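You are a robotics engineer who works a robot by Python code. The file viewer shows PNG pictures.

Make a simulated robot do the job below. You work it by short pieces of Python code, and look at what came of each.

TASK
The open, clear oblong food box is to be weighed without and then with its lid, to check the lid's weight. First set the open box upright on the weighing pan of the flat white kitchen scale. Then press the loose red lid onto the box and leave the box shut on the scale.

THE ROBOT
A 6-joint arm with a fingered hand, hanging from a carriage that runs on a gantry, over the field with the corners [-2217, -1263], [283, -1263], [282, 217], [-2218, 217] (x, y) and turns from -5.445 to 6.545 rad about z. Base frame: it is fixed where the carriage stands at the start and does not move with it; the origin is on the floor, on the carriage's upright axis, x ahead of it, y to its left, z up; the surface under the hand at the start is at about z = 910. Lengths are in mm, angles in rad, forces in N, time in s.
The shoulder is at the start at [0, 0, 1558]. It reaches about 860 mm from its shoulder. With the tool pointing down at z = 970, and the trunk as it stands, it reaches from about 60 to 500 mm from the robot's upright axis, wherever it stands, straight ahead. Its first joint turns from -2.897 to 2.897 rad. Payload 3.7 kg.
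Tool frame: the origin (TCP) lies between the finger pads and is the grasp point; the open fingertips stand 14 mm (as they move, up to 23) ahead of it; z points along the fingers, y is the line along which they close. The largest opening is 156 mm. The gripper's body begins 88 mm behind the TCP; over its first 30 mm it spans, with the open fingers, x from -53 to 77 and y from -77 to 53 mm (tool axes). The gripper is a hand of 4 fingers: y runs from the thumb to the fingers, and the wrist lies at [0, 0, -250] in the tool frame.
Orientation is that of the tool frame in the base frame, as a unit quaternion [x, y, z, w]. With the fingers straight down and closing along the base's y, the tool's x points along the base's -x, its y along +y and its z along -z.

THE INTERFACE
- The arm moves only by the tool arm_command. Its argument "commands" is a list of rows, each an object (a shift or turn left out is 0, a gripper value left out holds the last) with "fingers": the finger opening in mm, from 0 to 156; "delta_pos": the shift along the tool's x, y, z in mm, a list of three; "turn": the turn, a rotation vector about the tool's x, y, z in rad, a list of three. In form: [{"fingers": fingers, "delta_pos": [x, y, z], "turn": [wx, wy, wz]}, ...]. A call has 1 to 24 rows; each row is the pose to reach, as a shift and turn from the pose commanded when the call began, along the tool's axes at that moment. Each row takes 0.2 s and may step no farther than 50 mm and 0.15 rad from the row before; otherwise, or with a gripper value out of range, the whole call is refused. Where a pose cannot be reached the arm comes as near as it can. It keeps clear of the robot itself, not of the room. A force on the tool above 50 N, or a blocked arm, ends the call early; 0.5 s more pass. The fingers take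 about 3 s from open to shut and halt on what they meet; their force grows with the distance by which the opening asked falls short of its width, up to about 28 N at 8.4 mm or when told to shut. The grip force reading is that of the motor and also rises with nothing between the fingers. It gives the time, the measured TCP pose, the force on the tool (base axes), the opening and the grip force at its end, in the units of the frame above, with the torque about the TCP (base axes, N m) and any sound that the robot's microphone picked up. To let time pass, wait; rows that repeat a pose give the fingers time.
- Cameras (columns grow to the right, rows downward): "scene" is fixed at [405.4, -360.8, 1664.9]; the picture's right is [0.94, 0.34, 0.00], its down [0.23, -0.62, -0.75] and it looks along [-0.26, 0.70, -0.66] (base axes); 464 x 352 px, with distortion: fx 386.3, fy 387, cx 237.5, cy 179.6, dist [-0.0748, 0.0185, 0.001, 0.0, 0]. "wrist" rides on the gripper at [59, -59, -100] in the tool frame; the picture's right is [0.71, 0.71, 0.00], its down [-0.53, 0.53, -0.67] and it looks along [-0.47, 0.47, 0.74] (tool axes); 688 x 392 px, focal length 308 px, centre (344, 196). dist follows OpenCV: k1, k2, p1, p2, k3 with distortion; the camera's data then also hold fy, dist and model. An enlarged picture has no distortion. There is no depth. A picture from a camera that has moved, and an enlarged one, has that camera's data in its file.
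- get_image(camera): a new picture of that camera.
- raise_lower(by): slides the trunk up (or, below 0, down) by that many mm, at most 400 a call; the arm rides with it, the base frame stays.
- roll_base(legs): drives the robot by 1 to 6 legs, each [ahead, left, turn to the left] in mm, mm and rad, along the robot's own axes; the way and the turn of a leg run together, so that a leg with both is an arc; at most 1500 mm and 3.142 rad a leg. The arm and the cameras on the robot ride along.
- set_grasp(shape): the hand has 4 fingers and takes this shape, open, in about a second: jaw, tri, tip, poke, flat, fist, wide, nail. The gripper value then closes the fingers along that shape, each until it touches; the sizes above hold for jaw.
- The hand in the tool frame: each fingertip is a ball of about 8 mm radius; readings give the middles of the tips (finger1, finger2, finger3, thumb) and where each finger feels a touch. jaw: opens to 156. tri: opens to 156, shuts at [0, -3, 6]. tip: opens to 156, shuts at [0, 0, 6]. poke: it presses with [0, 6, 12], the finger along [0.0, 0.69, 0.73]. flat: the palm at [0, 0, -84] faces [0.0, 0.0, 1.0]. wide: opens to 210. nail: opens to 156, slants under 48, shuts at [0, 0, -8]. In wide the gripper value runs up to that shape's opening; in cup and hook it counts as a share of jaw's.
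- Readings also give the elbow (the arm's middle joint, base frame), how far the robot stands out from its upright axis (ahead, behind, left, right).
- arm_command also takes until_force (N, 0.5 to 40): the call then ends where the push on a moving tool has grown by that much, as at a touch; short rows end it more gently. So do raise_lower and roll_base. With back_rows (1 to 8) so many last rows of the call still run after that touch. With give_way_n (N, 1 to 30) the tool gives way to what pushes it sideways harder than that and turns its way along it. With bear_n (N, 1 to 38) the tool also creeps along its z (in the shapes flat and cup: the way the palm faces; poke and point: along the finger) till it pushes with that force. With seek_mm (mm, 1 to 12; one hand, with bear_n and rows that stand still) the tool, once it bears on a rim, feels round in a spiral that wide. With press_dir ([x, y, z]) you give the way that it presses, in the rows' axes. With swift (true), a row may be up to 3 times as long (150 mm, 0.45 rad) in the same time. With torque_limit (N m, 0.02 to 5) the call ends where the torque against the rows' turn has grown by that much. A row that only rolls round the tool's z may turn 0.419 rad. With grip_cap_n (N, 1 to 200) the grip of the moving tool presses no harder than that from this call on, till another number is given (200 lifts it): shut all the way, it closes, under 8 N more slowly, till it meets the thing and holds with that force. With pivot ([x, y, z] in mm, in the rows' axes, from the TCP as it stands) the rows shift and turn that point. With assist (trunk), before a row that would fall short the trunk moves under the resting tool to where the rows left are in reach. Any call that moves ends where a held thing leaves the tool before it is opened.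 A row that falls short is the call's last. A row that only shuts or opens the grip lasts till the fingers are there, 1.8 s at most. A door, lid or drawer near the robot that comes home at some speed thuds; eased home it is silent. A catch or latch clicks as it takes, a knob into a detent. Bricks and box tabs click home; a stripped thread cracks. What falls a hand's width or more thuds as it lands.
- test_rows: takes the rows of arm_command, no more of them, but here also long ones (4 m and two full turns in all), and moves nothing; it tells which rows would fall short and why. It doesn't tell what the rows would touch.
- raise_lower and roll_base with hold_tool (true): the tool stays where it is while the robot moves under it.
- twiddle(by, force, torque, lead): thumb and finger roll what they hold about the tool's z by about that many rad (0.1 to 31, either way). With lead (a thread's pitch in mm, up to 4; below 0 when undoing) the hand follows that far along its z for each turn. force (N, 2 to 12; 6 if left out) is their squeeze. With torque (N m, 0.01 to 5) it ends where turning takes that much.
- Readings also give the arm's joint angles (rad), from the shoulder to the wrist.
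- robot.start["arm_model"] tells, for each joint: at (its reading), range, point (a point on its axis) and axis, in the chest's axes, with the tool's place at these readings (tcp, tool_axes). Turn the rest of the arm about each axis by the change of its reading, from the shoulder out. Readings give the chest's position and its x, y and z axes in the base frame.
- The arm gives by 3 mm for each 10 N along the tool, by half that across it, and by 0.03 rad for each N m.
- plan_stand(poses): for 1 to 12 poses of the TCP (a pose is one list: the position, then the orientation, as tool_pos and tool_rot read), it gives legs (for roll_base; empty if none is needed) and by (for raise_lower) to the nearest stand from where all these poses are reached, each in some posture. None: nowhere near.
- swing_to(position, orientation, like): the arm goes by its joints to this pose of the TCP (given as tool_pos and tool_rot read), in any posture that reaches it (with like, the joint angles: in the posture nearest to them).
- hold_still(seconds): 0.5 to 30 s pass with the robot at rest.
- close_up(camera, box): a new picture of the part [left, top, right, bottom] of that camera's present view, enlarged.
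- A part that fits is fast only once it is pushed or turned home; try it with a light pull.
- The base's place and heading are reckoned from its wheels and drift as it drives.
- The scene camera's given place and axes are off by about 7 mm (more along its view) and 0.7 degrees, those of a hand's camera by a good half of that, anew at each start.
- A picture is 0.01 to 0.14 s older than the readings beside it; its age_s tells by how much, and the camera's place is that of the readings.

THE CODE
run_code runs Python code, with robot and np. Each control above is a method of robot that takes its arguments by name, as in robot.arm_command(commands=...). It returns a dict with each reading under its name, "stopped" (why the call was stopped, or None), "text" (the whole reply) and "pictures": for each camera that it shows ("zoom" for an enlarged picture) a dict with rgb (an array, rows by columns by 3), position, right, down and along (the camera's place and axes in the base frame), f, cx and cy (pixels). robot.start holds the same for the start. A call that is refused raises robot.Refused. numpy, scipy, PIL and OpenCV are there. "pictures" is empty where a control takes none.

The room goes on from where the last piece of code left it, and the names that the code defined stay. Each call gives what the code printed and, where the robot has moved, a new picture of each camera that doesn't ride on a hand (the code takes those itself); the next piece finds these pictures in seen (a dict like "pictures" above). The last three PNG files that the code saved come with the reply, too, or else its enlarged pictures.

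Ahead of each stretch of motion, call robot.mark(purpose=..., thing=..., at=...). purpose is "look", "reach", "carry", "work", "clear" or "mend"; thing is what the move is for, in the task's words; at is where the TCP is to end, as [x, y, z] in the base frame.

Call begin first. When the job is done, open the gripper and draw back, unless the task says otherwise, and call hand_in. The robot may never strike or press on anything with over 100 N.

Request:
begin()

```text
The code runs in /workdir/runs/start0.
time: 0.0
tool_pos: [233.1, 371.0, 988.7]
tool_rot: [0.0, 1.0, 0.0, 0.0]
wrist_force: [-0.5, -1.1, 1.2]
wrist_torque: [-0.01, -0.01, 0.02]
opening: 155.9
grasp_force: 0.0
shape: jaw
fingertips: [[86.6, -0.3, 6.0], [-0.3, 86.6, 5.3], [-85.9, 0.0, 6.2], [0.1, -85.7, 5.7]]
joint angles: [-1.007, 0.428, 0.0, 1.18, -0.012, -1.607, -0.552]
elbow: [93.5, 147.2, 1265.0]
trunk travel left (down, up): [-625.0, 54.0]
robot x, y, heading: [0.6, -0.1, -0.003]
stands out: [329.0, 94.0, 466.0, 94.0]
chest position: [-0.4, 0.9, 1558.6]
chest axes: [[1.0, 0.0, 0.0], [0.0, 1.0, 0.0], [0.0, 0.0, 1.0]]
at 0 s; pictures: scene
```

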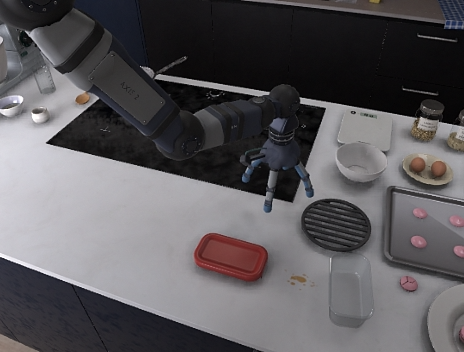

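```python
import numpy as np
from PIL import Image
print(robot.start.keys())
print(robot.start['arm_model'])
def cam(p): return {k:v for k,v in p.items() if k!='rgb'}
print(cam(robot.start['pictures']['scene']))
r=robot.get_image(camera='wrist'); w0=r['pictures']['wrist']; print(cam(w0))
Image.fromarray(w0['rgb']).resize((1376,784),Image.LANCZOS).save('w0.png')
r=robot.close_up(camera='scene',box=[180,200,400,345]); z1=r['pictures']['zoom']; print(cam(z1), z1['rgb'].shape)
Image.fromarray(z1['rgb']).save('z1.png')
r=robot.close_up(camera='scene',box=[300,85,460,205]); z2=r['pictures']['zoom']; print(cam(z2))
Image.fromarray(z2['rgb']).save('z2.png')
```

```text
dict_keys(['stopped', 'text', 'time', 'tool_pos', 'tool_rot', 'wrist_force', 'wrist_torque', 'opening', 'grasp_force', 'shape', 'fingertips', 'joint angles', 'elbow', 'trunk travel left (down, up)', 'robot x, y, heading', 'stands out', 'chest position', 'chest axes', 'pictures', 'arm_model'])
{'at': [-1.00688, 0.42691, 0.0, 1.18072, -0.01274, -1.60762, -0.551], 'range': [[-2.86234, 2.86234], [-1.15192, 2.16421], [0.0, 0.0], [0.03491, 2.56563], [-1.46608, 1.46608], [-2.00713, 2.00713], [-3.00197, 3.00197]], 'point': [[0.0, 0.0, 98.4], [0.0, 0.0, 0.0], [22.5, 35.6, -92.7], [92.2, 145.8, -294.4], [195.7, 309.4, -322.4], [233.9, 371.7, -319.7], [234.0, 371.7, -389.7]], 'axis': [[0.0, 0.0, -1.0], [0.8452, -0.5344, 0.0], [0.0, 0.0, 0.0], [0.8452, -0.5344, 0.0], [0.0197, 0.0311, -0.9993], [0.8519, -0.5237, 0.0005], [0.0004, -0.0003, -1.0]], 'slides': [False, False, False, False, False, False, False], 'tcp': [234.0, 371.6, -570.0], 'tool_axes': [[-1.0, 0.0001, -0.0004], [0.0001, 1.0, -0.0003], [0.0004, -0.0003, -1.0]]}
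{'position': array([ 405.4, -360.8, 1664.9]), 'right': array([0.9391, 0.3438, 0.    ]), 'down': array([ 0.2276, -0.6216, -0.7496]), 'along': array([-0.2577,  0.7039, -0.6619]), 'f': 386.3, 'cx': 237.5, 'cy': 179.6, 'fy': 387.0, 'dist': array([-0.0748,  0.0185,  0.001 ,  0.    ,  0.    ]), 'model': 'radial', 'age_s': 0.037}
{'position': array([ 173.9,  311.8, 1088.5]), 'right': array([-0.7072,  0.707 ,  0.001 ]), 'down': array([0.5257, 0.525 , 0.6693]), 'along': array([ 0.4727,  0.4739, -0.743 ]), 'f': 308.0, 'cx': 344.0, 'cy': 196.0, 'age_s': 0.039}
{'position': array([ 405.4, -360.8, 1664.9]), 'right': array([0.9391, 0.3438, 0.    ]), 'down': array([ 0.2276, -0.6216, -0.7496]), 'along': array([-0.2577,  0.7039, -0.6619]), 'f': 797.1, 'cx': 120.2, 'cy': -18.4, 'age_s': 0.037} (354, 464, 3)
{'position': array([ 405.4, -360.8, 1664.9]), 'right': array([0.9391, 0.3438, 0.    ]), 'down': array([ 0.2276, -0.6216, -0.7496]), 'along': array([-0.2577,  0.7039, -0.6619]), 'f': 1077.7, 'cx': -174.8, 'cy': 276.8, 'age_s': 0.037}
at 0 s; pictures: w0.png, z1.png, z2.png
```

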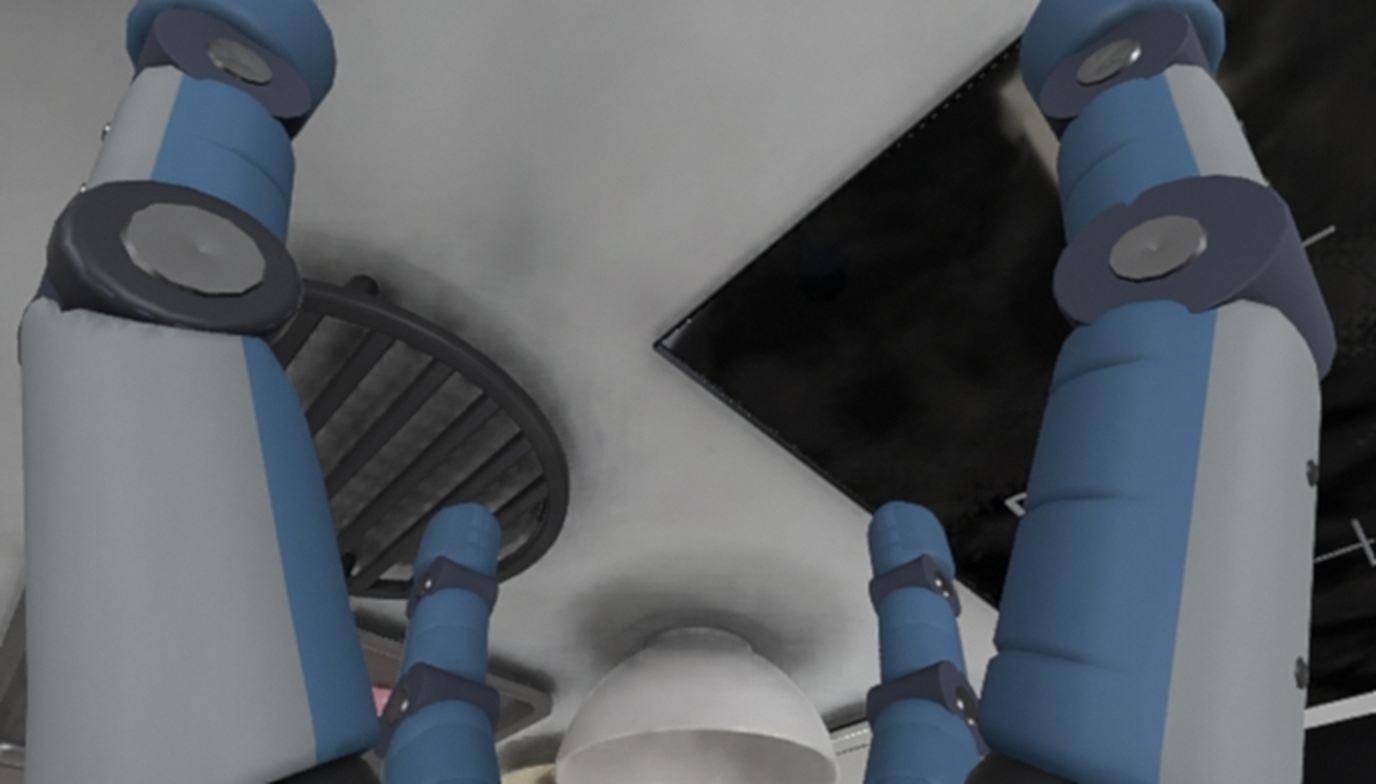

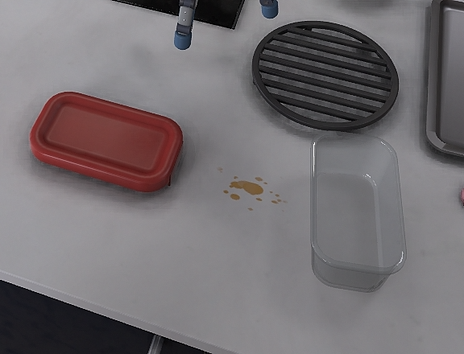

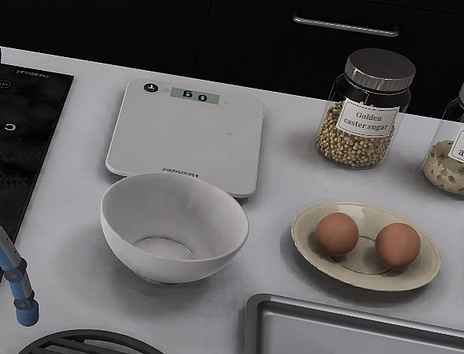

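```python
def zoom(camera,box,name,scale=2):
    r=robot.close_up(camera=camera,box=box); z=r['pictures']['zoom']
    im=Image.fromarray(z['rgb']); im=im.resize((im.width*scale,im.height*scale),Image.LANCZOS); im.save(name)
    print(name,cam(z),z['rgb'].shape)
    return z
zl=zoom('scene',[184,220,276,290],'zl.png')
zb=zoom('scene',[296,246,406,332],'zb.png')
zs=zoom('scene',[324,96,408,160],'zs.png')
```

```text
zl.png {'position': array([ 405.4, -360.8, 1664.9]), 'right': array([0.9391, 0.3438, 0.    ]), 'down': array([ 0.2276, -0.6216, -0.7496]), 'along': array([-0.2577,  0.7039, -0.6619]), 'f': 1935.0, 'cx': 269.8, 'cy': -201.6, 'age_s': 0.037} (354, 464, 3)
zb.png {'position': array([ 405.4, -360.8, 1664.9]), 'right': array([0.9391, 0.3438, 0.    ]), 'down': array([ 0.2276, -0.6216, -0.7496]), 'along': array([-0.2577,  0.7039, -0.6619]), 'f': 1535.5, 'cx': -227.9, 'cy': -264.5, 'age_s': 0.037} (354, 464, 3)
zs.png {'position': array([ 405.4, -360.8, 1664.9]), 'right': array([0.9391, 0.3438, 0.    ]), 'down': array([ 0.2276, -0.6216, -0.7496]), 'along': array([-0.2577,  0.7039, -0.6619]), 'f': 2066.2, 'cx': -464.6, 'cy': 457.2, 'age_s': 0.037} (354, 464, 3)
at 0 s; pictures: zl.png, zb.png, zs.png
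```

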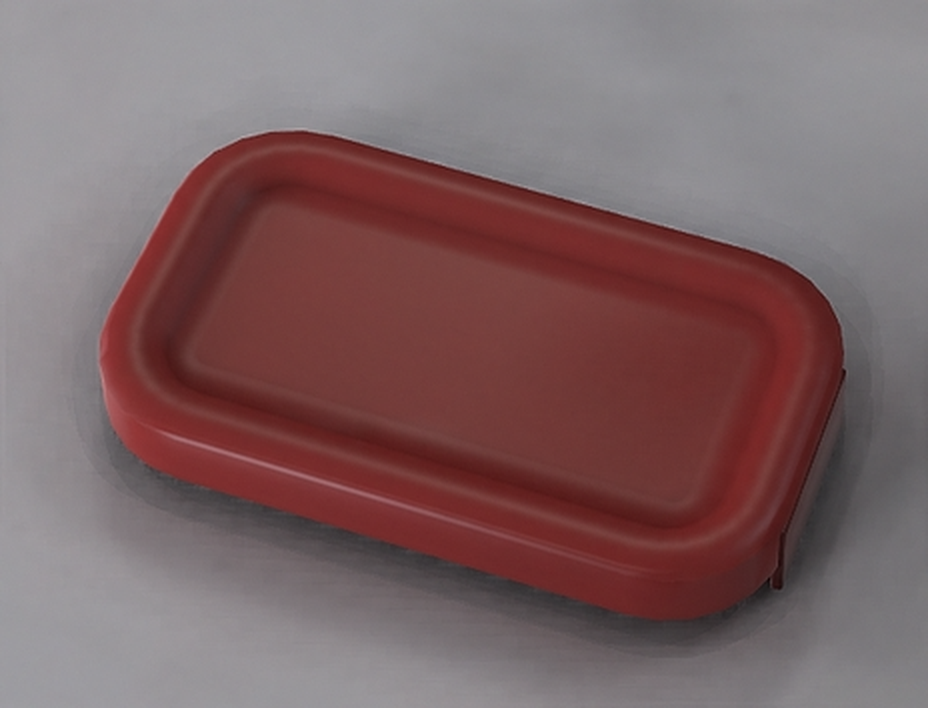

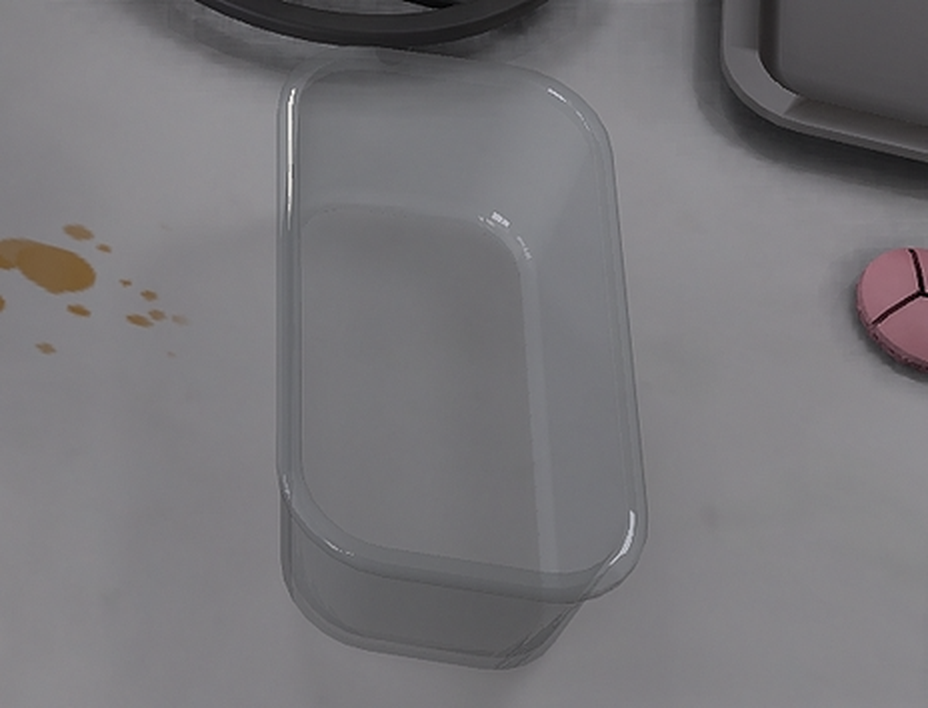

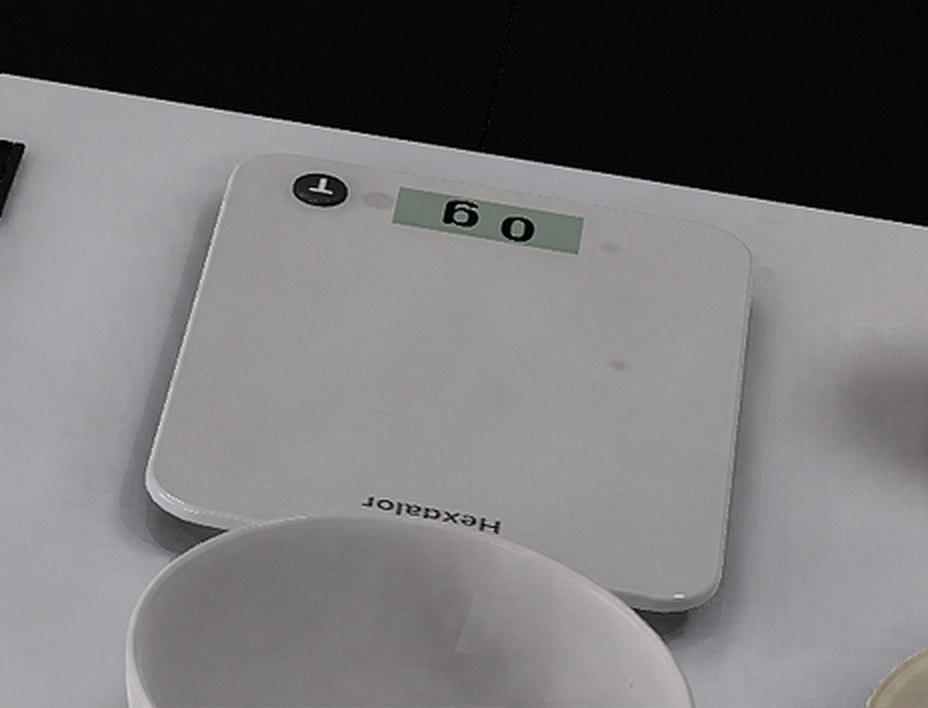

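```python
def ray(c,u,v,s=1):
    u=(u+0.5)/s-0.5; v=(v+0.5)/s-0.5
    x=(u-c['cx'])/c['f']; y=(v-c['cy'])/c.get('fy',c['f'])
    if 'dist' in c:
        import cv2
        p=cv2.undistortPoints(np.array([[[x,y]]],float),np.eye(3),np.array(c['dist'],float))[0,0]; x,y=p
    d=x*np.array(c['right'])+y*np.array(c['down'])+np.array(c['along'])
    return np.array(c['position'],float),d/np.linalg.norm(d)
def onz(c,u,v,z,s=1):
    o,d=ray(c,u,v,s); return o+d*(z-o[2])/d[2]
def proj(c,P,s=1):
    P=np.atleast_2d(P)-np.array(c['position'])
    x=P@np.array(c['right']);y=P@np.array(c['down']);z=P@np.array(c['along'])
    x=x/z;y=y/z
    if 'dist' in c:
        k1,k2,p1,p2,k3=c['dist']; r2=x*x+y*y; k=1+k1*r2+k2*r2**2+k3*r2**3
        x,y=x*k+2*p1*x*y+p2*(r2+2*x*x), y*k+p1*(r2+2*y*y)+2*p2*x*y
    u=x*c['f']+c['cx']; v=y*c.get('fy',c['f'])+c['cy']
    return np.stack([(u+0.5)*s-0.5,(v+0.5)*s-0.5],1)
np.set_printoptions(precision=1,suppress=True)
print('lid bottom edge'); 
for p in [(150,472),(400,546),(630,614),(778,588)]: print(onz(zl,*p,910,2))
print('lid top')
for p in [(340,138),(560,200),(760,256),(190,175),(110,310),(840,370),(785,520),(160,435),(600,562)]: print(onz(zl,*p,926,2))
print('box bottom')
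for p in [(345,650),(490,668),(282,560),(575,615),(330,205),(480,215),(535,280),(555,580)]: print(onz(zb,*p,912,2))
for h in [965,975,985]:
  print('box rim',h)
  for p in [(278,120),(277,470),(612,160),(648,520),(370,46),(530,68),(370,575),(570,603)]: print(onz(zb,*p,h,2))
print('scale')
for p in [(232,170),(147,480),(752,260),(722,580),(290,153),(710,222),(200,515),(670,602),(320,189),(400,188),(583,218),(579,253),(392,223),(430,515)]: print(p,onz(zs,*p,930,2))
print('hob corner',onz(w0,656,346,912,2), onz(robot.start['pictures']['scene'],293,202,912))
S0=robot.start['pictures']['scene']
tips=np.array(robot.start['fingertips'])*[-1,1,-1]+robot.start['tool_pos']
print(proj(S0,tips)); print(proj(z1,tips))
zt=zoom('scene',[230,150,330,225],'zt.png')
print(proj(zt,tips,2))
```

```text
lid bottom edge
[132.1 119.3 910. ]
[194.8 120.4 910. ]
[250.6 121.4 910. ]
[280.1 139.6 910. ]
lid top
[140.9 216.8 926. ]
[199.1 217.  926. ]
[250.4 217.3 926. ]
[110.6 193.  926. ]
[109.7 148.4 926. ]
[278.4 191.3 926. ]
[278.8 146.8 926. ]
[135.8 119.4 926. ]
[243.1 121.7 926. ]
box bottom
[464.4  79.2 912. ]
[500.1  87.1 912. ]
[444.7  98.7 912. ]
[519.1 109.5 912. ]
[438.4 215.2 912. ]
[479.9 226.7 912. ]
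[497.4 209.7 912. ]
[513.1 117.7 912. ]
box rim 965
[417.9 197.9 965. ]
[436.5  90.4 965. ]
[506.3 216.  965. ]
[525.4 108.3 965. ]
[437.9 232.5 965. ]
[481.5 240.3 965. ]
[462.9  69.8 965. ]
[509.6  79.1 965. ]
box rim 975
[417.7 189.9 975. ]
[436.1  83.9 975. ]
[504.9 207.8 975. ]
[523.7 101.6 975. ]
[437.4 224.1 975. ]
[480.4 231.7 975. ]
[462.   63.6 975. ]
[508.1  72.9 975. ]
box rim 985
[417.5 181.9 985. ]
[435.6  77.5 985. ]
[503.5 199.6 985. ]
[522.   94.9 985. ]
[437.  215.6 985. ]
[479.3 223.1 985. ]
[461.2  57.5 985. ]
[506.6  66.6 985. ]
scale
(232, 170) [356.6 912.2 930. ]
(147, 480) [358.5 721.8 930. ]
(752, 260) [524.7 914.2 930. ]
(722, 580) [526.4 729.2 930. ]
(290, 153) [373.5 930.1 930. ]
(710, 222) [510.3 933.6 930. ]
(200, 515) [376.4 709.  930. ]
(670, 602) [512.7 712.7 930. ]
(320, 189) [386.1 910.1 930. ]
(400, 188) [411.2 920.  930. ]
(583, 218) [470.5 921.7 930. ]
(579, 253) [471.1 899.1 930. ]
(392, 223) [411.3 896.7 930. ]
(430, 515) [441.6 732.9 930. ]
hob corner [278.5 400.1 912. ] [288.7 404.9 912. ]
[[240.6 178.8]
 [280.7 166.3]
 [303.9 194. ]
 [262.  208.2]]
[[126.6 -20.1]
 [209.4 -45.9]
 [257.6  11.4]
 [170.7  40.5]]
zt.png {'position': array([ 405.4, -360.8, 1664.9]), 'right': array([0.9, 0.3, 0. ]), 'down': array([ 0.2, -0.6, -0.7]), 'along': array([-0.3,  0.7, -0.7]), 'f': 1783.5, 'cx': 34.6, 'cy': 140.8, 'age_s': 0.037} (354, 464, 3)
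[[ 98.6 274.3]
 [468.7 158.9]
 [684.4 415.5]
 [295.7 545.9]]
at 0 s; pictures: zt.png
```

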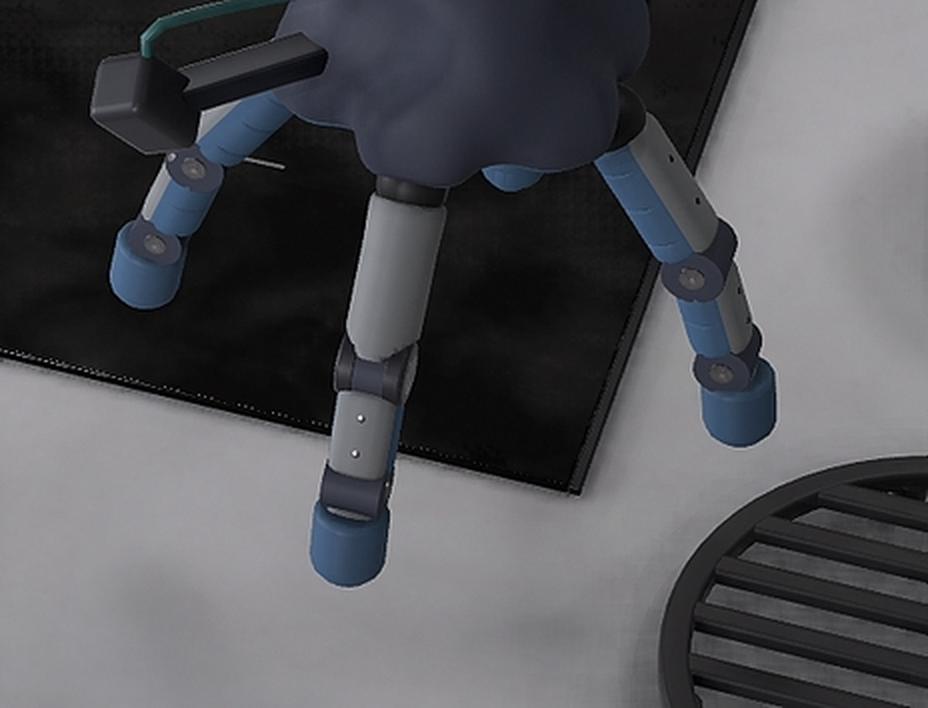

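```python
import cv2
from scipy.spatial.transform import Rotation as Rot
from scipy.optimize import least_squares
np.set_printoptions(precision=3,suppress=True)
P0=np.array([405.4,-360.8,1664.9])
def corr(c,x):
    c=dict(c); R=Rot.from_rotvec(x[3:6]).as_matrix()
    c['position']=np.array(c['position'])+x[:3]
    for k in ['right','down','along']: c[k]=R@np.array(c[k])
    return c
cal=[(zt,2,tips[0],(145,276)),(zt,2,tips[2],(739,412)),(zt,2,tips[3],(349,551))]
def calres(x):
    r=[(proj(corr(c,x),P,s)[0]-uv)/5 for c,s,P,uv in cal]
    return np.concatenate(r+[x[:3]/5,x[3:]/0.008])
XS=least_squares(calres,np.zeros(6),x_scale=[1,1,1,.001,.001,.001]).x; print(XS,calres(XS))
print('hob',onz(corr(zt,XS),581,494,912,2),onz(w0,656,346,912,2))
def rr(cx,cy,a,L,W,r,z,n=14,m=30):
    pts=[]
    cs=[(L/2-r,W/2-r),(-L/2+r,W/2-r),(-L/2+r,-W/2+r),(L/2-r,-W/2+r)]
    for i,(x,y) in enumerate(cs):
        t=np.linspace(i*np.pi/2,(i+1)*np.pi/2,n)
        pts+=list(zip(x+r*np.cos(t),y+r*np.sin(t)))
    p=np.array(pts); R=np.array([[np.cos(a),-np.sin(a)],[np.sin(a),np.cos(a)]])
    p=p@R.T+[cx,cy]
    return np.c_[p,np.full(len(p),z)]
def sd_rr(P,cx,cy,a,L,W,r):
    p=np.atleast_2d(P)[:,:2]-[cx,cy]; R=np.array([[np.cos(a),-np.sin(a)],[np.sin(a),np.cos(a)]]); p=np.abs(p@R)
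    q=p-[L/2-r,W/2-r]
    return np.linalg.norm(np.maximum(q,0),axis=1)+np.minimum(q.max(1),0)-r
def draw(c,curves,name,s=2):
    im=np.array(Image.fromarray(c['rgb']).resize((c['rgb'].shape[1]*s,c['rgb'].shape[0]*s),Image.LANCZOS))
    cols=[(0,255,0),(255,255,0),(0,255,255),(255,0,255),(255,128,0)]
    for i,cv in enumerate(curves):
        p=proj(c,cv,s); cv2.polylines(im,[(p*16).astype(np.int32)],True,cols[i%5],1,cv2.LINE_AA,4)
    Image.fromarray(im).save(name)
cb=corr(zb,XS)
rim=[(278,120),(277,300),(277,470),(612,160),(630,340),(648,520),(370,46),(530,68),(370,575),(570,603),(300,66),(590,105),(300,530),(630,582)]
bot=[(345,650),(420,661),(490,669),(300,615),(545,655)]
def f(x):
    return sd_rr([onz(cb,*p,969,2) for p in rim],*x)
xb=least_squares(f,[458,147,1.74,164,90,22]).x; print('box',xb,np.degrees(xb[2]),f(xb))
draw(cb,[rr(*xb,969),rr(*xb[:3],xb[3]-17,xb[4]-17,xb[5]-8,911)],'a.png')
cl=corr(zl,XS)
top=[(340,138),(560,200),(760,256),(190,175),(110,310),(840,370),(785,520),(250,135),(820,295)]
bot=[(150,472),(400,546),(630,614),(730,612),(110,425)]
def f(x):
    return np.r_[sd_rr([onz(cl,*p,925,2) for p in top],*x),sd_rr([onz(cl,*p,910,2) for p in bot],*x)]
xl=least_squares(f,[181,163,0,170,97,25]).x; print('lid',xl,np.degrees(xl[2]),f(xl))
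draw(cl,[rr(*xl,925),rr(*xl,910)],'b.png')
cs_=corr(zs,XS)
e=[(232,170),(147,480),(752,260),(722,580),(290,153),(710,222),(200,522),(670,607)]
def f(x): return sd_rr([onz(cs_,*p,930,2) for p in e],*x,20)
xs=least_squares(f,[426,815,0,168,222]).x; print('scale',xs,f(xs))
print('tare',onz(cs_,320,189,930,2),'display',onz(cs_,486,238,930,2))
c2=corr(z2,XS)
for h in [970,985,1000]: print('bowl',h,[onz(c2,*p,h) for p in [(101,205),(249,235),(165,172),(185,263)]])
print('bowl floor',onz(c2,162,252,918))
def qyaw(psi): return (Rot.from_euler('z',psi)*Rot.from_quat([0,1,0,0])).as_quat()
for P in [[426,790,985],[426,790,1010]]:
    print(robot.plan_stand(poses=[P+list(qyaw(np.pi/4))])['text'])
```

```text
[-4.526  0.305 -1.026 -0.003  0.009  0.004] [ 0.479  0.034 -0.412  0.627 -0.263 -0.657 -0.905  0.061 -0.205 -0.407
  1.169  0.518]
hob [274.29  397.535 912.   ] [278.506 400.09  912.   ]
box [457.496 147.799   1.747 162.896  89.408  25.629] 100.0743608919735 [ 0.076  0.193  0.076 -0.335 -0.107  0.099  0.018  0.348  0.078 -0.485
 -0.733  0.151  0.289  0.333]
lid [180.423 165.38    0.006 169.258  97.173  27.836] 0.35937792879862573 [ 0.437  0.075 -0.138 -0.45   0.24  -0.072  0.206  0.378 -0.74   0.858
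 -0.216 -0.741  0.441 -0.277]
scale [424.886 809.534   0.015 166.976 222.514] [-0.165  0.184  0.085 -0.084 -0.259  0.289  0.225 -0.269]
tare [369.649 899.503 930.   ] display [424.733 886.826 930.   ]
bowl 970 [array([353.753, 578.288, 970.   ]), array([502.53 , 578.642, 970.   ]), array([409.231, 660.328, 970.   ]), array([446.792, 512.581, 970.   ])]
bowl 985 [array([354.772, 557.994, 985.   ]), array([500.332, 558.34 , 985.   ]), array([409.051, 638.26 , 985.   ]), array([445.799, 493.707, 985.   ])]
bowl 1000 [array([ 355.791,  537.699, 1000.   ]), array([ 498.135,  538.038, 1000.   ]), array([ 408.87 ,  616.192, 1000.   ]), array([ 444.806,  474.833, 1000.   ])]
bowl floor [425.16  588.186 918.   ]
legs: None
by: None
legs: None
by: None
at 0 s; pictures: scene, a.png, b.png
```

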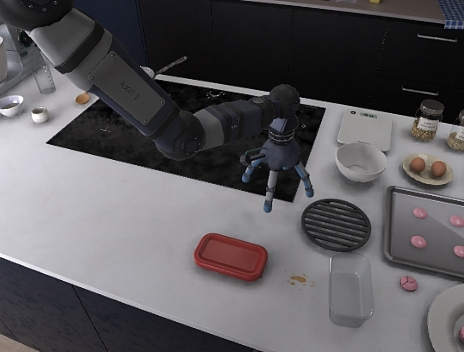

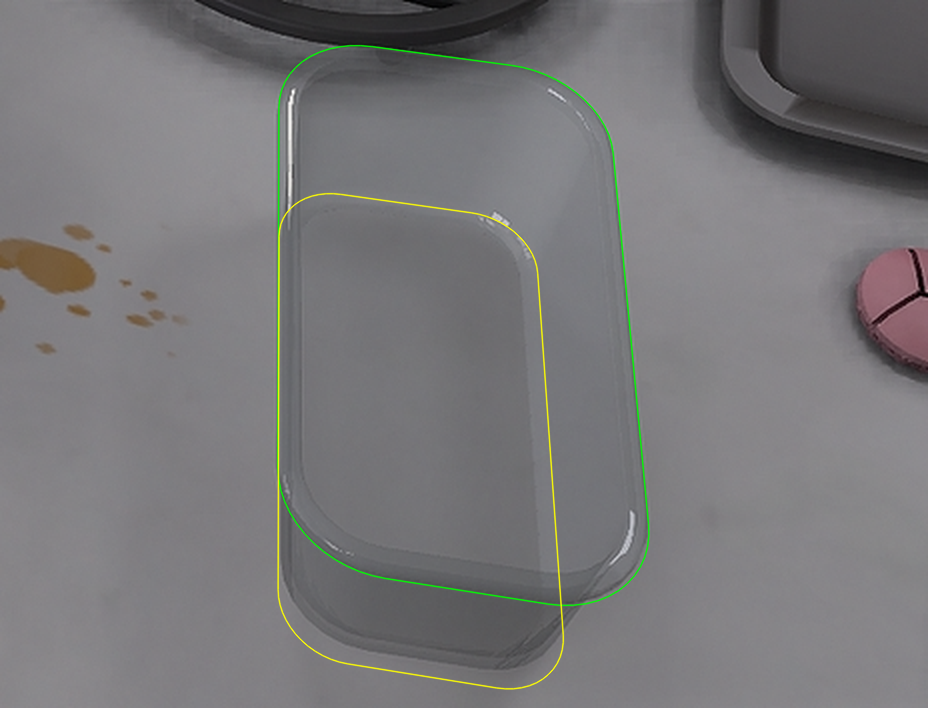

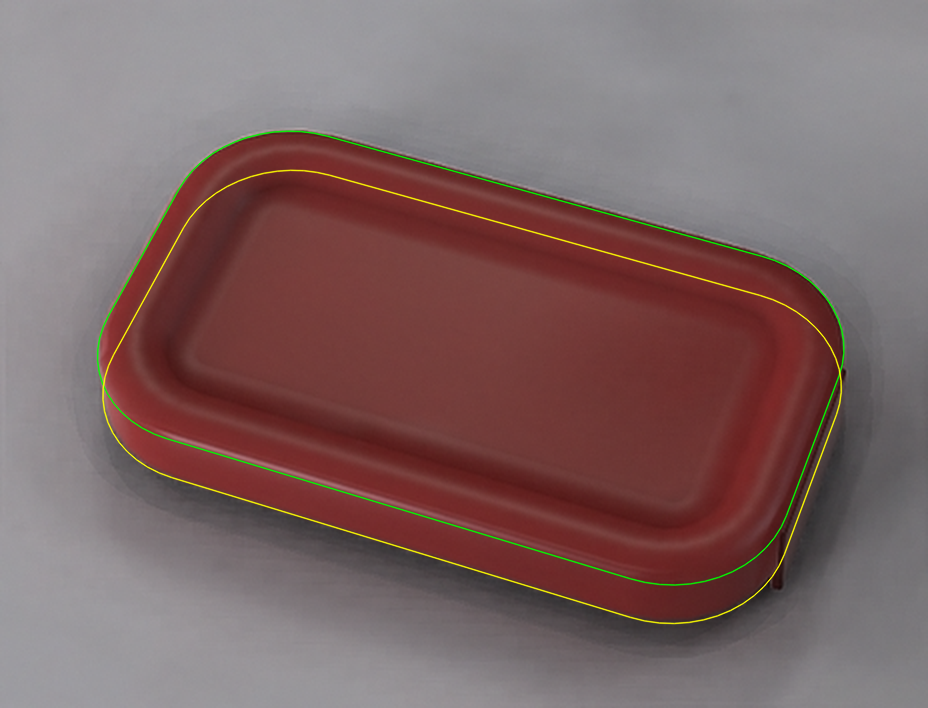

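```python
def Rof(q): return Rot.from_quat(q)
cur=robot.start
def row_to(p,R,p0=None,R0=None,f=None):
    if p0 is None: p0=np.array(cur['tool_pos']); R0=Rof(cur['tool_rot'])
    d={'delta_pos':[float(v) for v in R0.inv().apply(np.array(p)-p0)],'turn':[float(v) for v in (R0.inv()*R).as_rotvec()]}
    if f is not None: d['fingers']=float(f)
    return d
for y in [790,780,770,760,750,730,700]:
    print(y,robot.plan_stand(poses=[[426,y,985]+list(qyaw(np.pi/4))])['text'].replace('\n',' '))
for t in [5,10,15,20]:
    q=(Rot.from_euler('x',t,degrees=True)*Rof(qyaw(np.pi/4))).as_quat()
    print('tilt',t,robot.plan_stand(poses=[[426,790,985]+list(q)])['text'].replace('\n',' '))
az=np.radians(57.7)
for r_,z in [(580,1220),(590,1220),(596,1220),(590,1260),(600,1260),(605,1280),(590,1190),(590,1170)]:
    t=robot.test_rows(commands=[row_to([r_*np.cos(az),r_*np.sin(az),z],Rof(qyaw(0)))])
    print(r_,z,t['text'].replace('\n',' '))
```

```text
790 legs: None by: None
780 legs: None by: None
770 legs: [[282.4, 214.2, 0.0]] by: -300.0
760 legs: [[282.4, 214.2, 0.0]] by: -300.0
750 legs: [[282.4, 214.2, 0.0]] by: -300.0
730 legs: [[282.4, 214.2, 0.0]] by: -200.0
700 legs: [[282.4, 214.2, 0.0]] by: -100.0
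tilt 5 legs: [[282.4, 214.2, 0.0]] by: -300.0
tilt 10 legs: [[282.4, 214.2, 0.0]] by: -300.0
tilt 15 legs: [[282.4, 214.2, 0.0]] by: -300.0
tilt 20 legs: [[282.4, 214.2, 0.0]] by: -300.0
580 1220 every row is in reach fingertips at the last pose, as now bent (base frame): [[225.0, 491.0, 1214.0], [311.0, 577.0, 1214.0], [397.0, 491.0, 1214.0], [311.0, 405.0, 1214.0]]
590 1220 every row is in reach fingertips at the last pose, as now bent (base frame): [[230.0, 499.0, 1214.0], [316.0, 585.0, 1214.0], [402.0, 499.0, 1214.0], [316.0, 413.0, 1214.0]]
596 1220 every row is in reach fingertips at the last pose, as now bent (base frame): [[233.0, 504.0, 1214.0], [319.0, 590.0, 1214.0], [405.0, 504.0, 1214.0], [319.0, 418.0, 1214.0]]
590 1260 every row is in reach fingertips at the last pose, as now bent (base frame): [[230.0, 499.0, 1254.0], [316.0, 585.0, 1254.0], [402.0, 499.0, 1254.0], [316.0, 413.0, 1254.0]]
600 1260 every row is in reach fingertips at the last pose, as now bent (base frame): [[235.0, 508.0, 1254.0], [321.0, 594.0, 1254.0], [407.0, 508.0, 1254.0], [321.0, 422.0, 1254.0]]
605 1280 every row is in reach fingertips at the last pose, as now bent (base frame): [[238.0, 512.0, 1274.0], [324.0, 598.0, 1274.0], [410.0, 512.0, 1274.0], [324.0, 426.0, 1274.0]]
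590 1190 every row is in reach fingertips at the last pose, as now bent (base frame): [[230.0, 499.0, 1184.0], [316.0, 585.0, 1184.0], [402.0, 499.0, 1184.0], [316.0, 413.0, 1184.0]]
590 1170 every row is in reach fingertips at the last pose, as now bent (base frame): [[230.0, 499.0, 1164.0], [316.0, 585.0, 1164.0], [402.0, 499.0, 1164.0], [316.0, 413.0, 1164.0]]
at 0 s; pictures: scene
```

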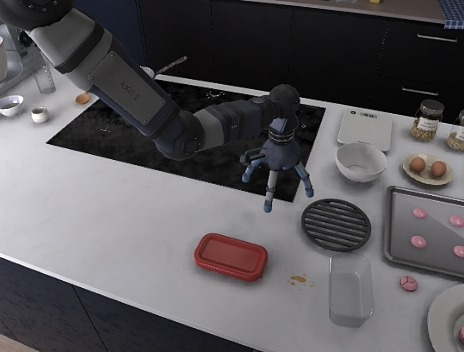

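```python
from scipy.spatial.transform import Slerp
from scipy.interpolate import PchipInterpolator
def Ry(psi): return Rof(qyaw(psi))
def ease(n):
    t=np.arange(1,n+1)/n; return 0.25*t+0.75*(3*t*t-2*t**3)
def path_rows(wps,R1,n,f0=None,f1=None,p0=None,R0=None):
    if p0 is None: p0=np.array(cur['tool_pos'],float)
    if R0 is None: R0=Rof(cur['tool_rot'])
    W=np.array([p0]+[np.array(w,float) for w in wps]); s=np.r_[0,np.cumsum(np.linalg.norm(np.diff(W,axis=0),axis=1)+1e-6)]; s/=s[-1]
    sp=PchipInterpolator(s,W); sl=Slerp([0,1],Rot.concatenate([R0,R1]))
    rows=[]
    for u in ease(n):
        u=min(u,1.0)
        rows.append(row_to(sp(u),sl(u),p0,R0,None if f1 is None else (f0+(f1-f0)*u if f0 is not None else f1)))
    return rows
def show(r):
    global cur
    cur=r; print(r['text']); return r
def yaw_of(r): 
    M=(Rof(r['tool_rot'])*Rot.from_quat([0,1,0,0]).inv()); return np.degrees(M.as_rotvec())
psi_b=np.radians(100.07+90-225)
robot.mark(purpose='reach',thing='open clear food box',at=[459,148,1020])
show(robot.set_grasp(shape='wide'))
rows=path_rows([[340,270,1016],[459,148,1020]],Ry(psi_b),11,210,195)
print(robot.test_rows(commands=rows)['text'])
show(robot.arm_command(commands=rows))
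w1=robot.get_image(camera='wrist')['pictures']['wrist']; print(cam(w1),yaw_of(cur))
Image.fromarray(w1['rgb']).resize((1376,784),Image.LANCZOS).save('w1.png')
draw(w1,[rr(*xb,969)],'a.png')
```

```text
time: 0.9
tool_pos: [233.1, 371.0, 988.7]
tool_rot: [0.0, 1.0, 0.0, 0.0]
wrist_force: [0.6, -1.0, -0.1]
wrist_torque: [0.01, 0.02, 0.02]
opening: 208.9
grasp_force: 0.1
shape: wide
fingertips: [[113.0, -0.3, -10.6], [-0.4, 112.9, -11.6], [-112.9, -0.2, -11.6], [-0.6, -111.9, -13.3]]
joint angles: [-1.007, 0.428, 0.0, 1.182, -0.012, -1.607, -0.552]
elbow: [93.5, 147.2, 1265.0]
trunk travel left (down, up): [-625.0, 54.0]
robot x, y, heading: [0.6, -0.1, -0.003]
stands out: [359.0, 94.0, 496.0, 94.0]
chest position: [-0.4, 0.9, 1558.6]
chest axes: [[1.0, 0.0, 0.0], [0.0, 1.0, 0.0], [0.0, 0.0, 1.0]]
every row is in reach
fingertips at the last pose, as now bent (base frame): [[367.0, 213.0, 1031.0], [525.0, 241.0, 1031.0], [553.0, 84.0, 1031.0], [396.0, 57.0, 1033.0]]
time: 3.6
tool_pos: [457.5, 148.3, 1019.5]
tool_rot: [0.298, 0.955, 0.002, -0.001]
wrist_force: [0.5, -0.4, -0.4]
wrist_torque: [-0.02, -0.02, 0.0]
opening: 196.5
grasp_force: 0.2
shape: wide
fingertips: [[106.0, -0.1, -5.2], [0.0, 106.2, -6.3], [-106.1, 0.1, -5.8], [-1.1, -105.8, -6.5]]
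joint angles: [-0.323, 0.578, 0.0, 1.035, 0.061, -1.614, -0.703]
elbow: [203.0, 67.7, 1290.8]
joints allow a turn about the tool's z of: [3.84, -2.793]
trunk travel left (down, up): [-625.0, 54.0]
robot x, y, heading: [0.6, -0.1, -0.003]
stands out: [558.0, 94.0, 249.0, 94.0]
chest position: [-0.4, 0.9, 1558.6]
chest axes: [[1.0, 0.0, 0.0], [0.0, 1.0, 0.0], [0.0, 0.0, 1.0]]
{'position': array([ 375.1,  132.3, 1121.3]), 'right': array([-0.179,  0.984,  0.004]), 'down': array([0.734, 0.131, 0.667]), 'along': array([ 0.656,  0.123, -0.745]), 'f': 308.0, 'cx': 344.0, 'cy': 196.0, 'age_s': 0.041} [  0.233   0.116 -34.66 ]
at 4 s; pictures: scene, w1.png, a.png
```

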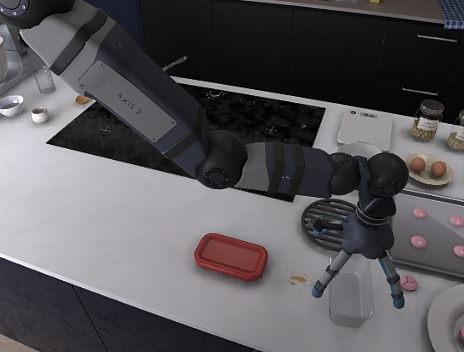

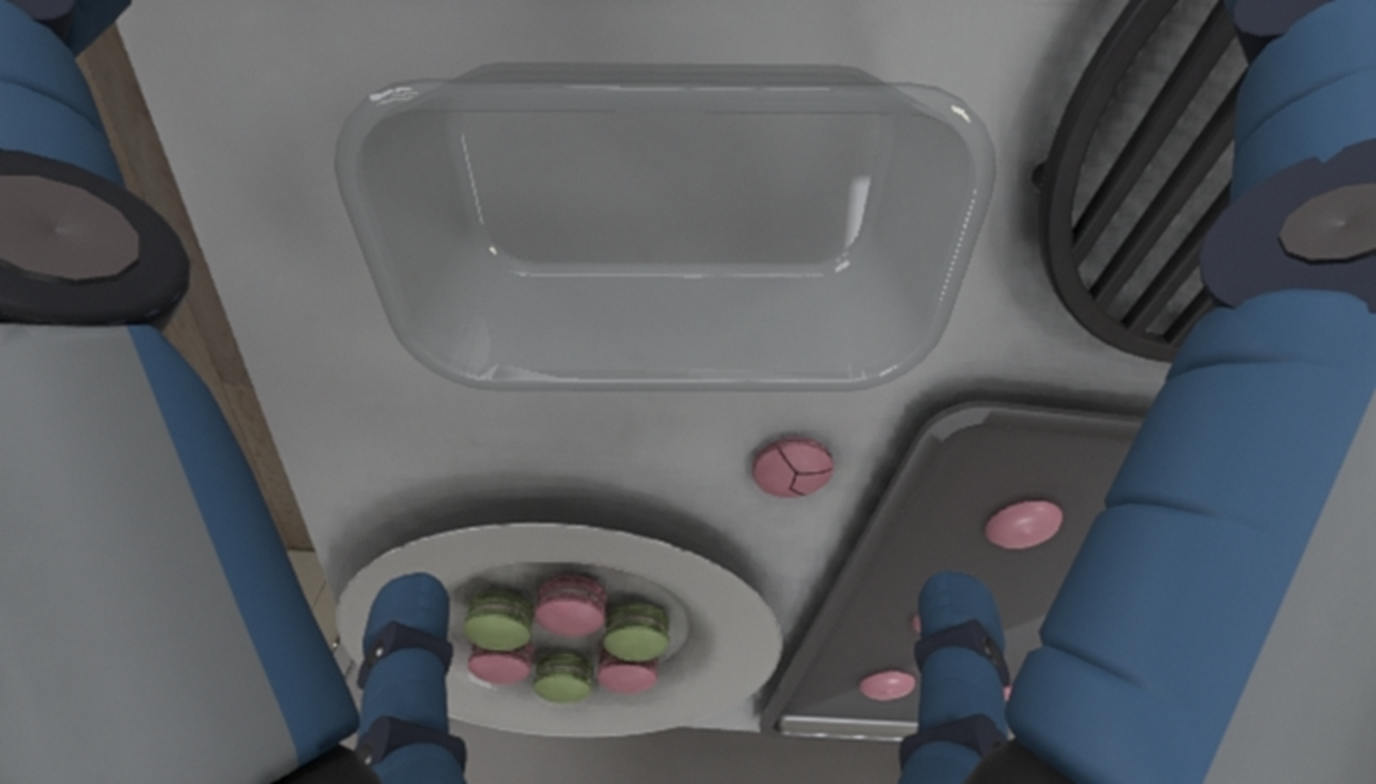

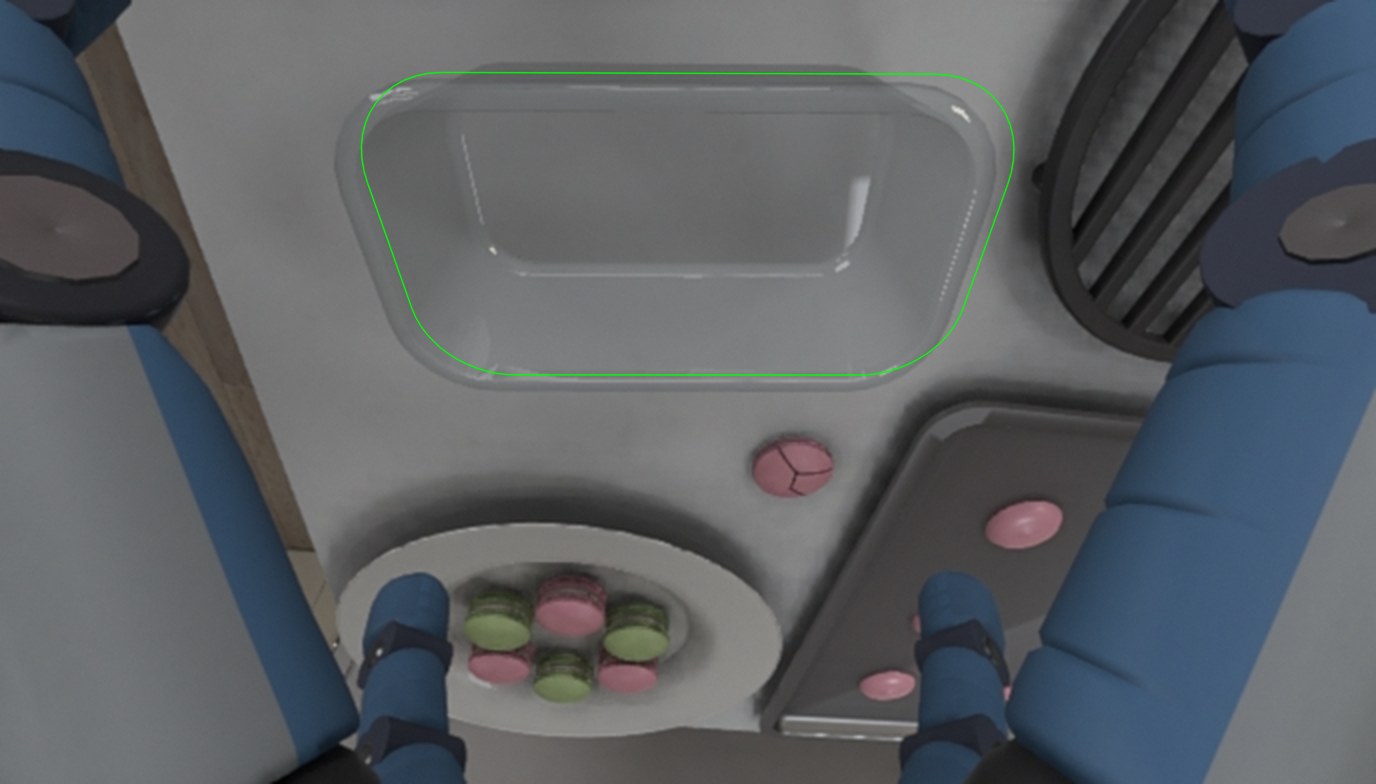

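```python
def tips_base(r): return Rof(r['tool_rot']).apply(np.array(r['fingertips']))+np.array(r['tool_pos'])
r1=cur
zt2=zoom('scene',[300,230,420,330],'zt2.png')
T1=tips_base(r1)
print(proj(corr(zt2,XS),T1,2)); print(proj(w1,T1,2))
rimw=[(430,79),(660,81),(900,83),(345,205),(370,280),(390,330),(985,215),(962,275),(942,332),(520,390),(680,390),(830,390),(365,102),(972,103),(425,370),(910,370)]
for h in [965,969,973]:
    f=lambda x: sd_rr([onz(w1,*p,h,2) for p in rimw],*x)
    x=least_squares(f,xb).x; print(h,x,np.degrees(x[2]),np.abs(f(x)).max())
    f=lambda x: sd_rr([onz(cb,*p,h,2) for p in rim],*x)
    x=least_squares(f,xb).x; print('   scene',x,np.degrees(x[2]))
zw=zoom('wrist',[150,20,520,220],'zw.png')
```

```text
zt2.png {'position': array([ 405.4, -360.8, 1664.9]), 'right': array([0.939, 0.344, 0.   ]), 'down': array([ 0.228, -0.622, -0.75 ]), 'along': array([-0.258,  0.704, -0.662]), 'f': 1322.6, 'cx': -196.1, 'cy': -172.7, 'age_s': 0.038} (354, 464, 3)
[[167.704  29.992]
 [666.096  89.506]
 [733.737 532.121]
 [161.812 448.833]]
[[1284.69   -64.614]
 [ 951.465  582.911]
 [ 430.491  581.37 ]
 [  92.743  -53.395]]
965 [465.268 143.082   1.748 172.611  96.741  27.326] 100.16079946381144 1.357083756930674
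   scene [457.822 150.725   1.747 163.833  89.922  25.776] 100.07436099603001
969 [462.96  142.806   1.748 168.193  94.265  26.627] 100.16079929812918 1.322353632201981
   scene [457.496 147.799   1.747 162.896  89.408  25.629] 100.07436090270997
973 [460.652 142.53    1.748 163.776  91.789  25.928] 100.16079895542036 1.2876235357298143
   scene [457.17  144.873   1.747 161.958  88.893  25.481] 100.0743608637636
zw.png {'position': array([ 375.1,  132.3, 1121.3]), 'right': array([-0.179,  0.984,  0.004]), 'down': array([0.734, 0.131, 0.667]), 'along': array([ 0.656,  0.123, -0.745]), 'f': 572.7, 'cx': 360.7, 'cy': 337.3, 'age_s': 0.041} (392, 688, 3)
at 4 s; pictures: zt2.png, zw.png
```

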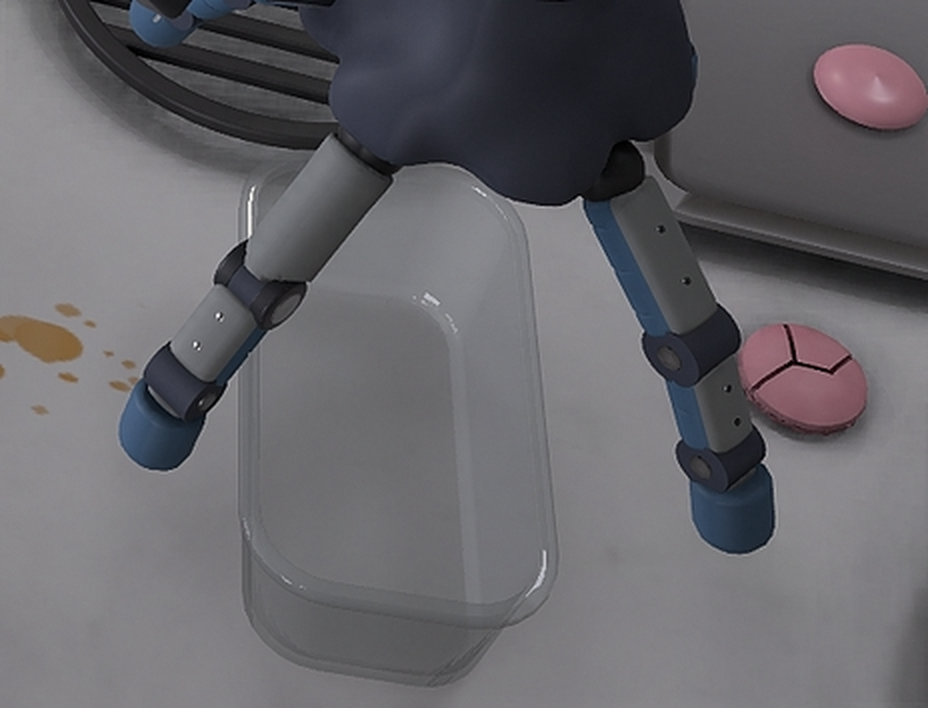

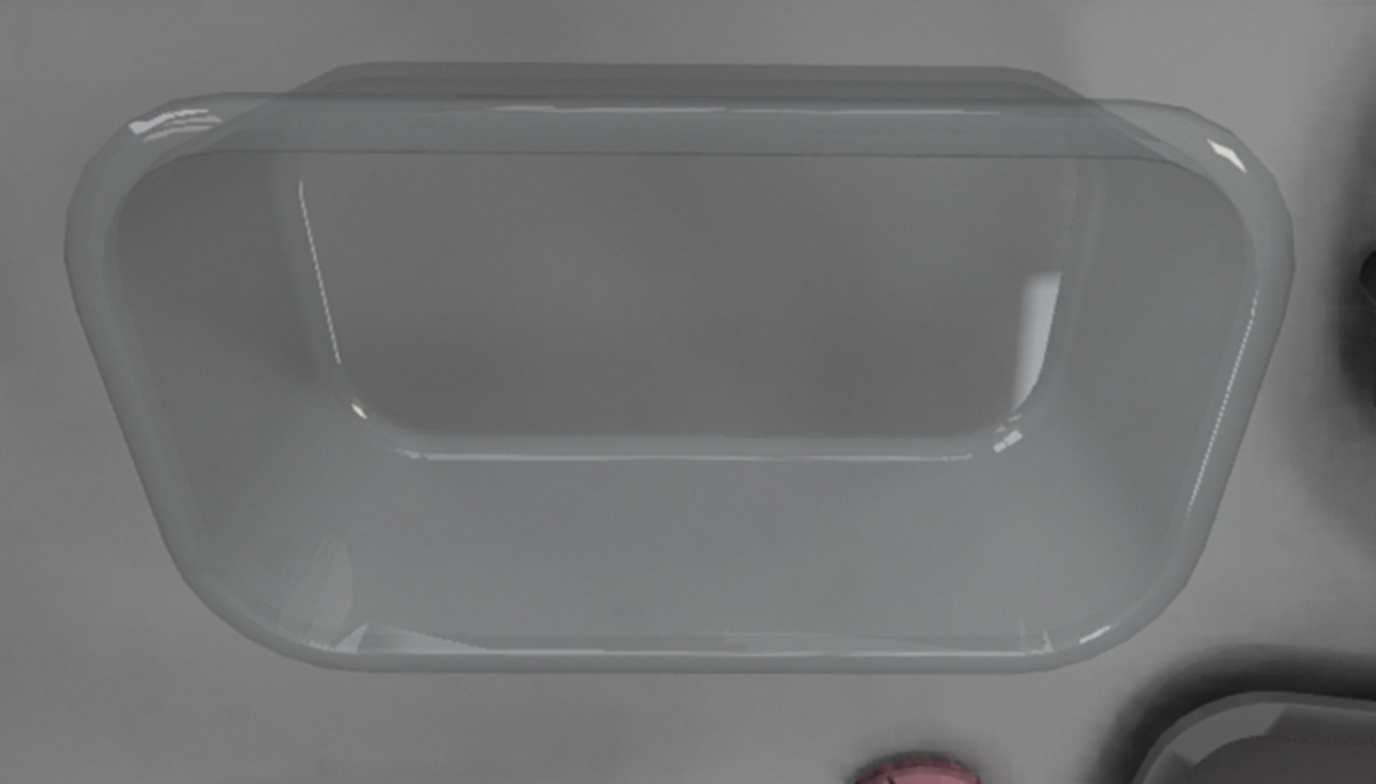

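```python
cmd_p=np.array([459,148,1020.]); cmd_R=Ry(psi_b)
tgt=np.array([459.8,143.3,972])
robot.mark(purpose='reach',thing='open clear food box',at=list(tgt))
rows=path_rows([[460.6,143.3,995],tgt+[1.0,0,0]],Ry(np.radians(100.12+90-225)),5,195,172,p0=cmd_p,R0=cmd_R)
last=dict(rows[-1]); last['fingers']=110
rows.append(last)
show(robot.arm_command(commands=rows,grip_cap_n=10))
print(yaw_of(cur))
w2=robot.get_image(camera='wrist')['pictures']['wrist']
Image.fromarray(w2['rgb']).resize((1376,784),Image.LANCZOS).save('w2.png')
zt3=zoom('scene',[296,240,410,330],'zt3.png')
```

```text
time: 6.4
tool_pos: [462.9, 144.9, 971.0]
tool_rot: [0.298, 0.955, 0.002, -0.001]
wrist_force: [0.2, 0.7, 0.9]
wrist_torque: [-0.05, 0.03, -0.02]
opening: 128.4
grasp_force: 9.7
shape: wide
fingertips: [[70.0, -2.2, 6.3], [-1.8, 68.7, 6.8], [-68.8, 0.6, 7.4], [-0.9, -76.4, 7.5]]
touch: [[66.2, 0.6, 5.9], [2.4, 65.2, 5.6], [-63.8, -3.9, 6.7], [-4.0, -71.2, 2.9]]
joint angles: [-0.3, 0.635, 0.0, 0.745, -0.012, -1.382, -0.653]
elbow: [219.4, 70.2, 1305.9]
joints allow a turn about the tool's z of: [3.665, -2.269]
trunk travel left (down, up): [-625.0, 54.0]
robot x, y, heading: [0.6, -0.1, -0.003]
stands out: [538.0, 94.0, 220.0, 94.0]
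chest position: [-0.4, 1.0, 1558.6]
chest axes: [[1.0, 0.0, 0.0001], [0.0, 1.0, 0.0001], [-0.0001, -0.0001, 1.0]]
[  0.233   0.116 -34.66 ]
zt3.png {'position': array([ 405.4, -360.8, 1664.9]), 'right': array([0.939, 0.344, 0.   ]), 'down': array([ 0.228, -0.622, -0.75 ]), 'along': array([-0.258,  0.704, -0.662]), 'f': 1468.5, 'cx': -215.6, 'cy': -229.9, 'age_s': 0.045} (354, 464, 3)
at 6 s; pictures: scene, w2.png, zt3.png
```

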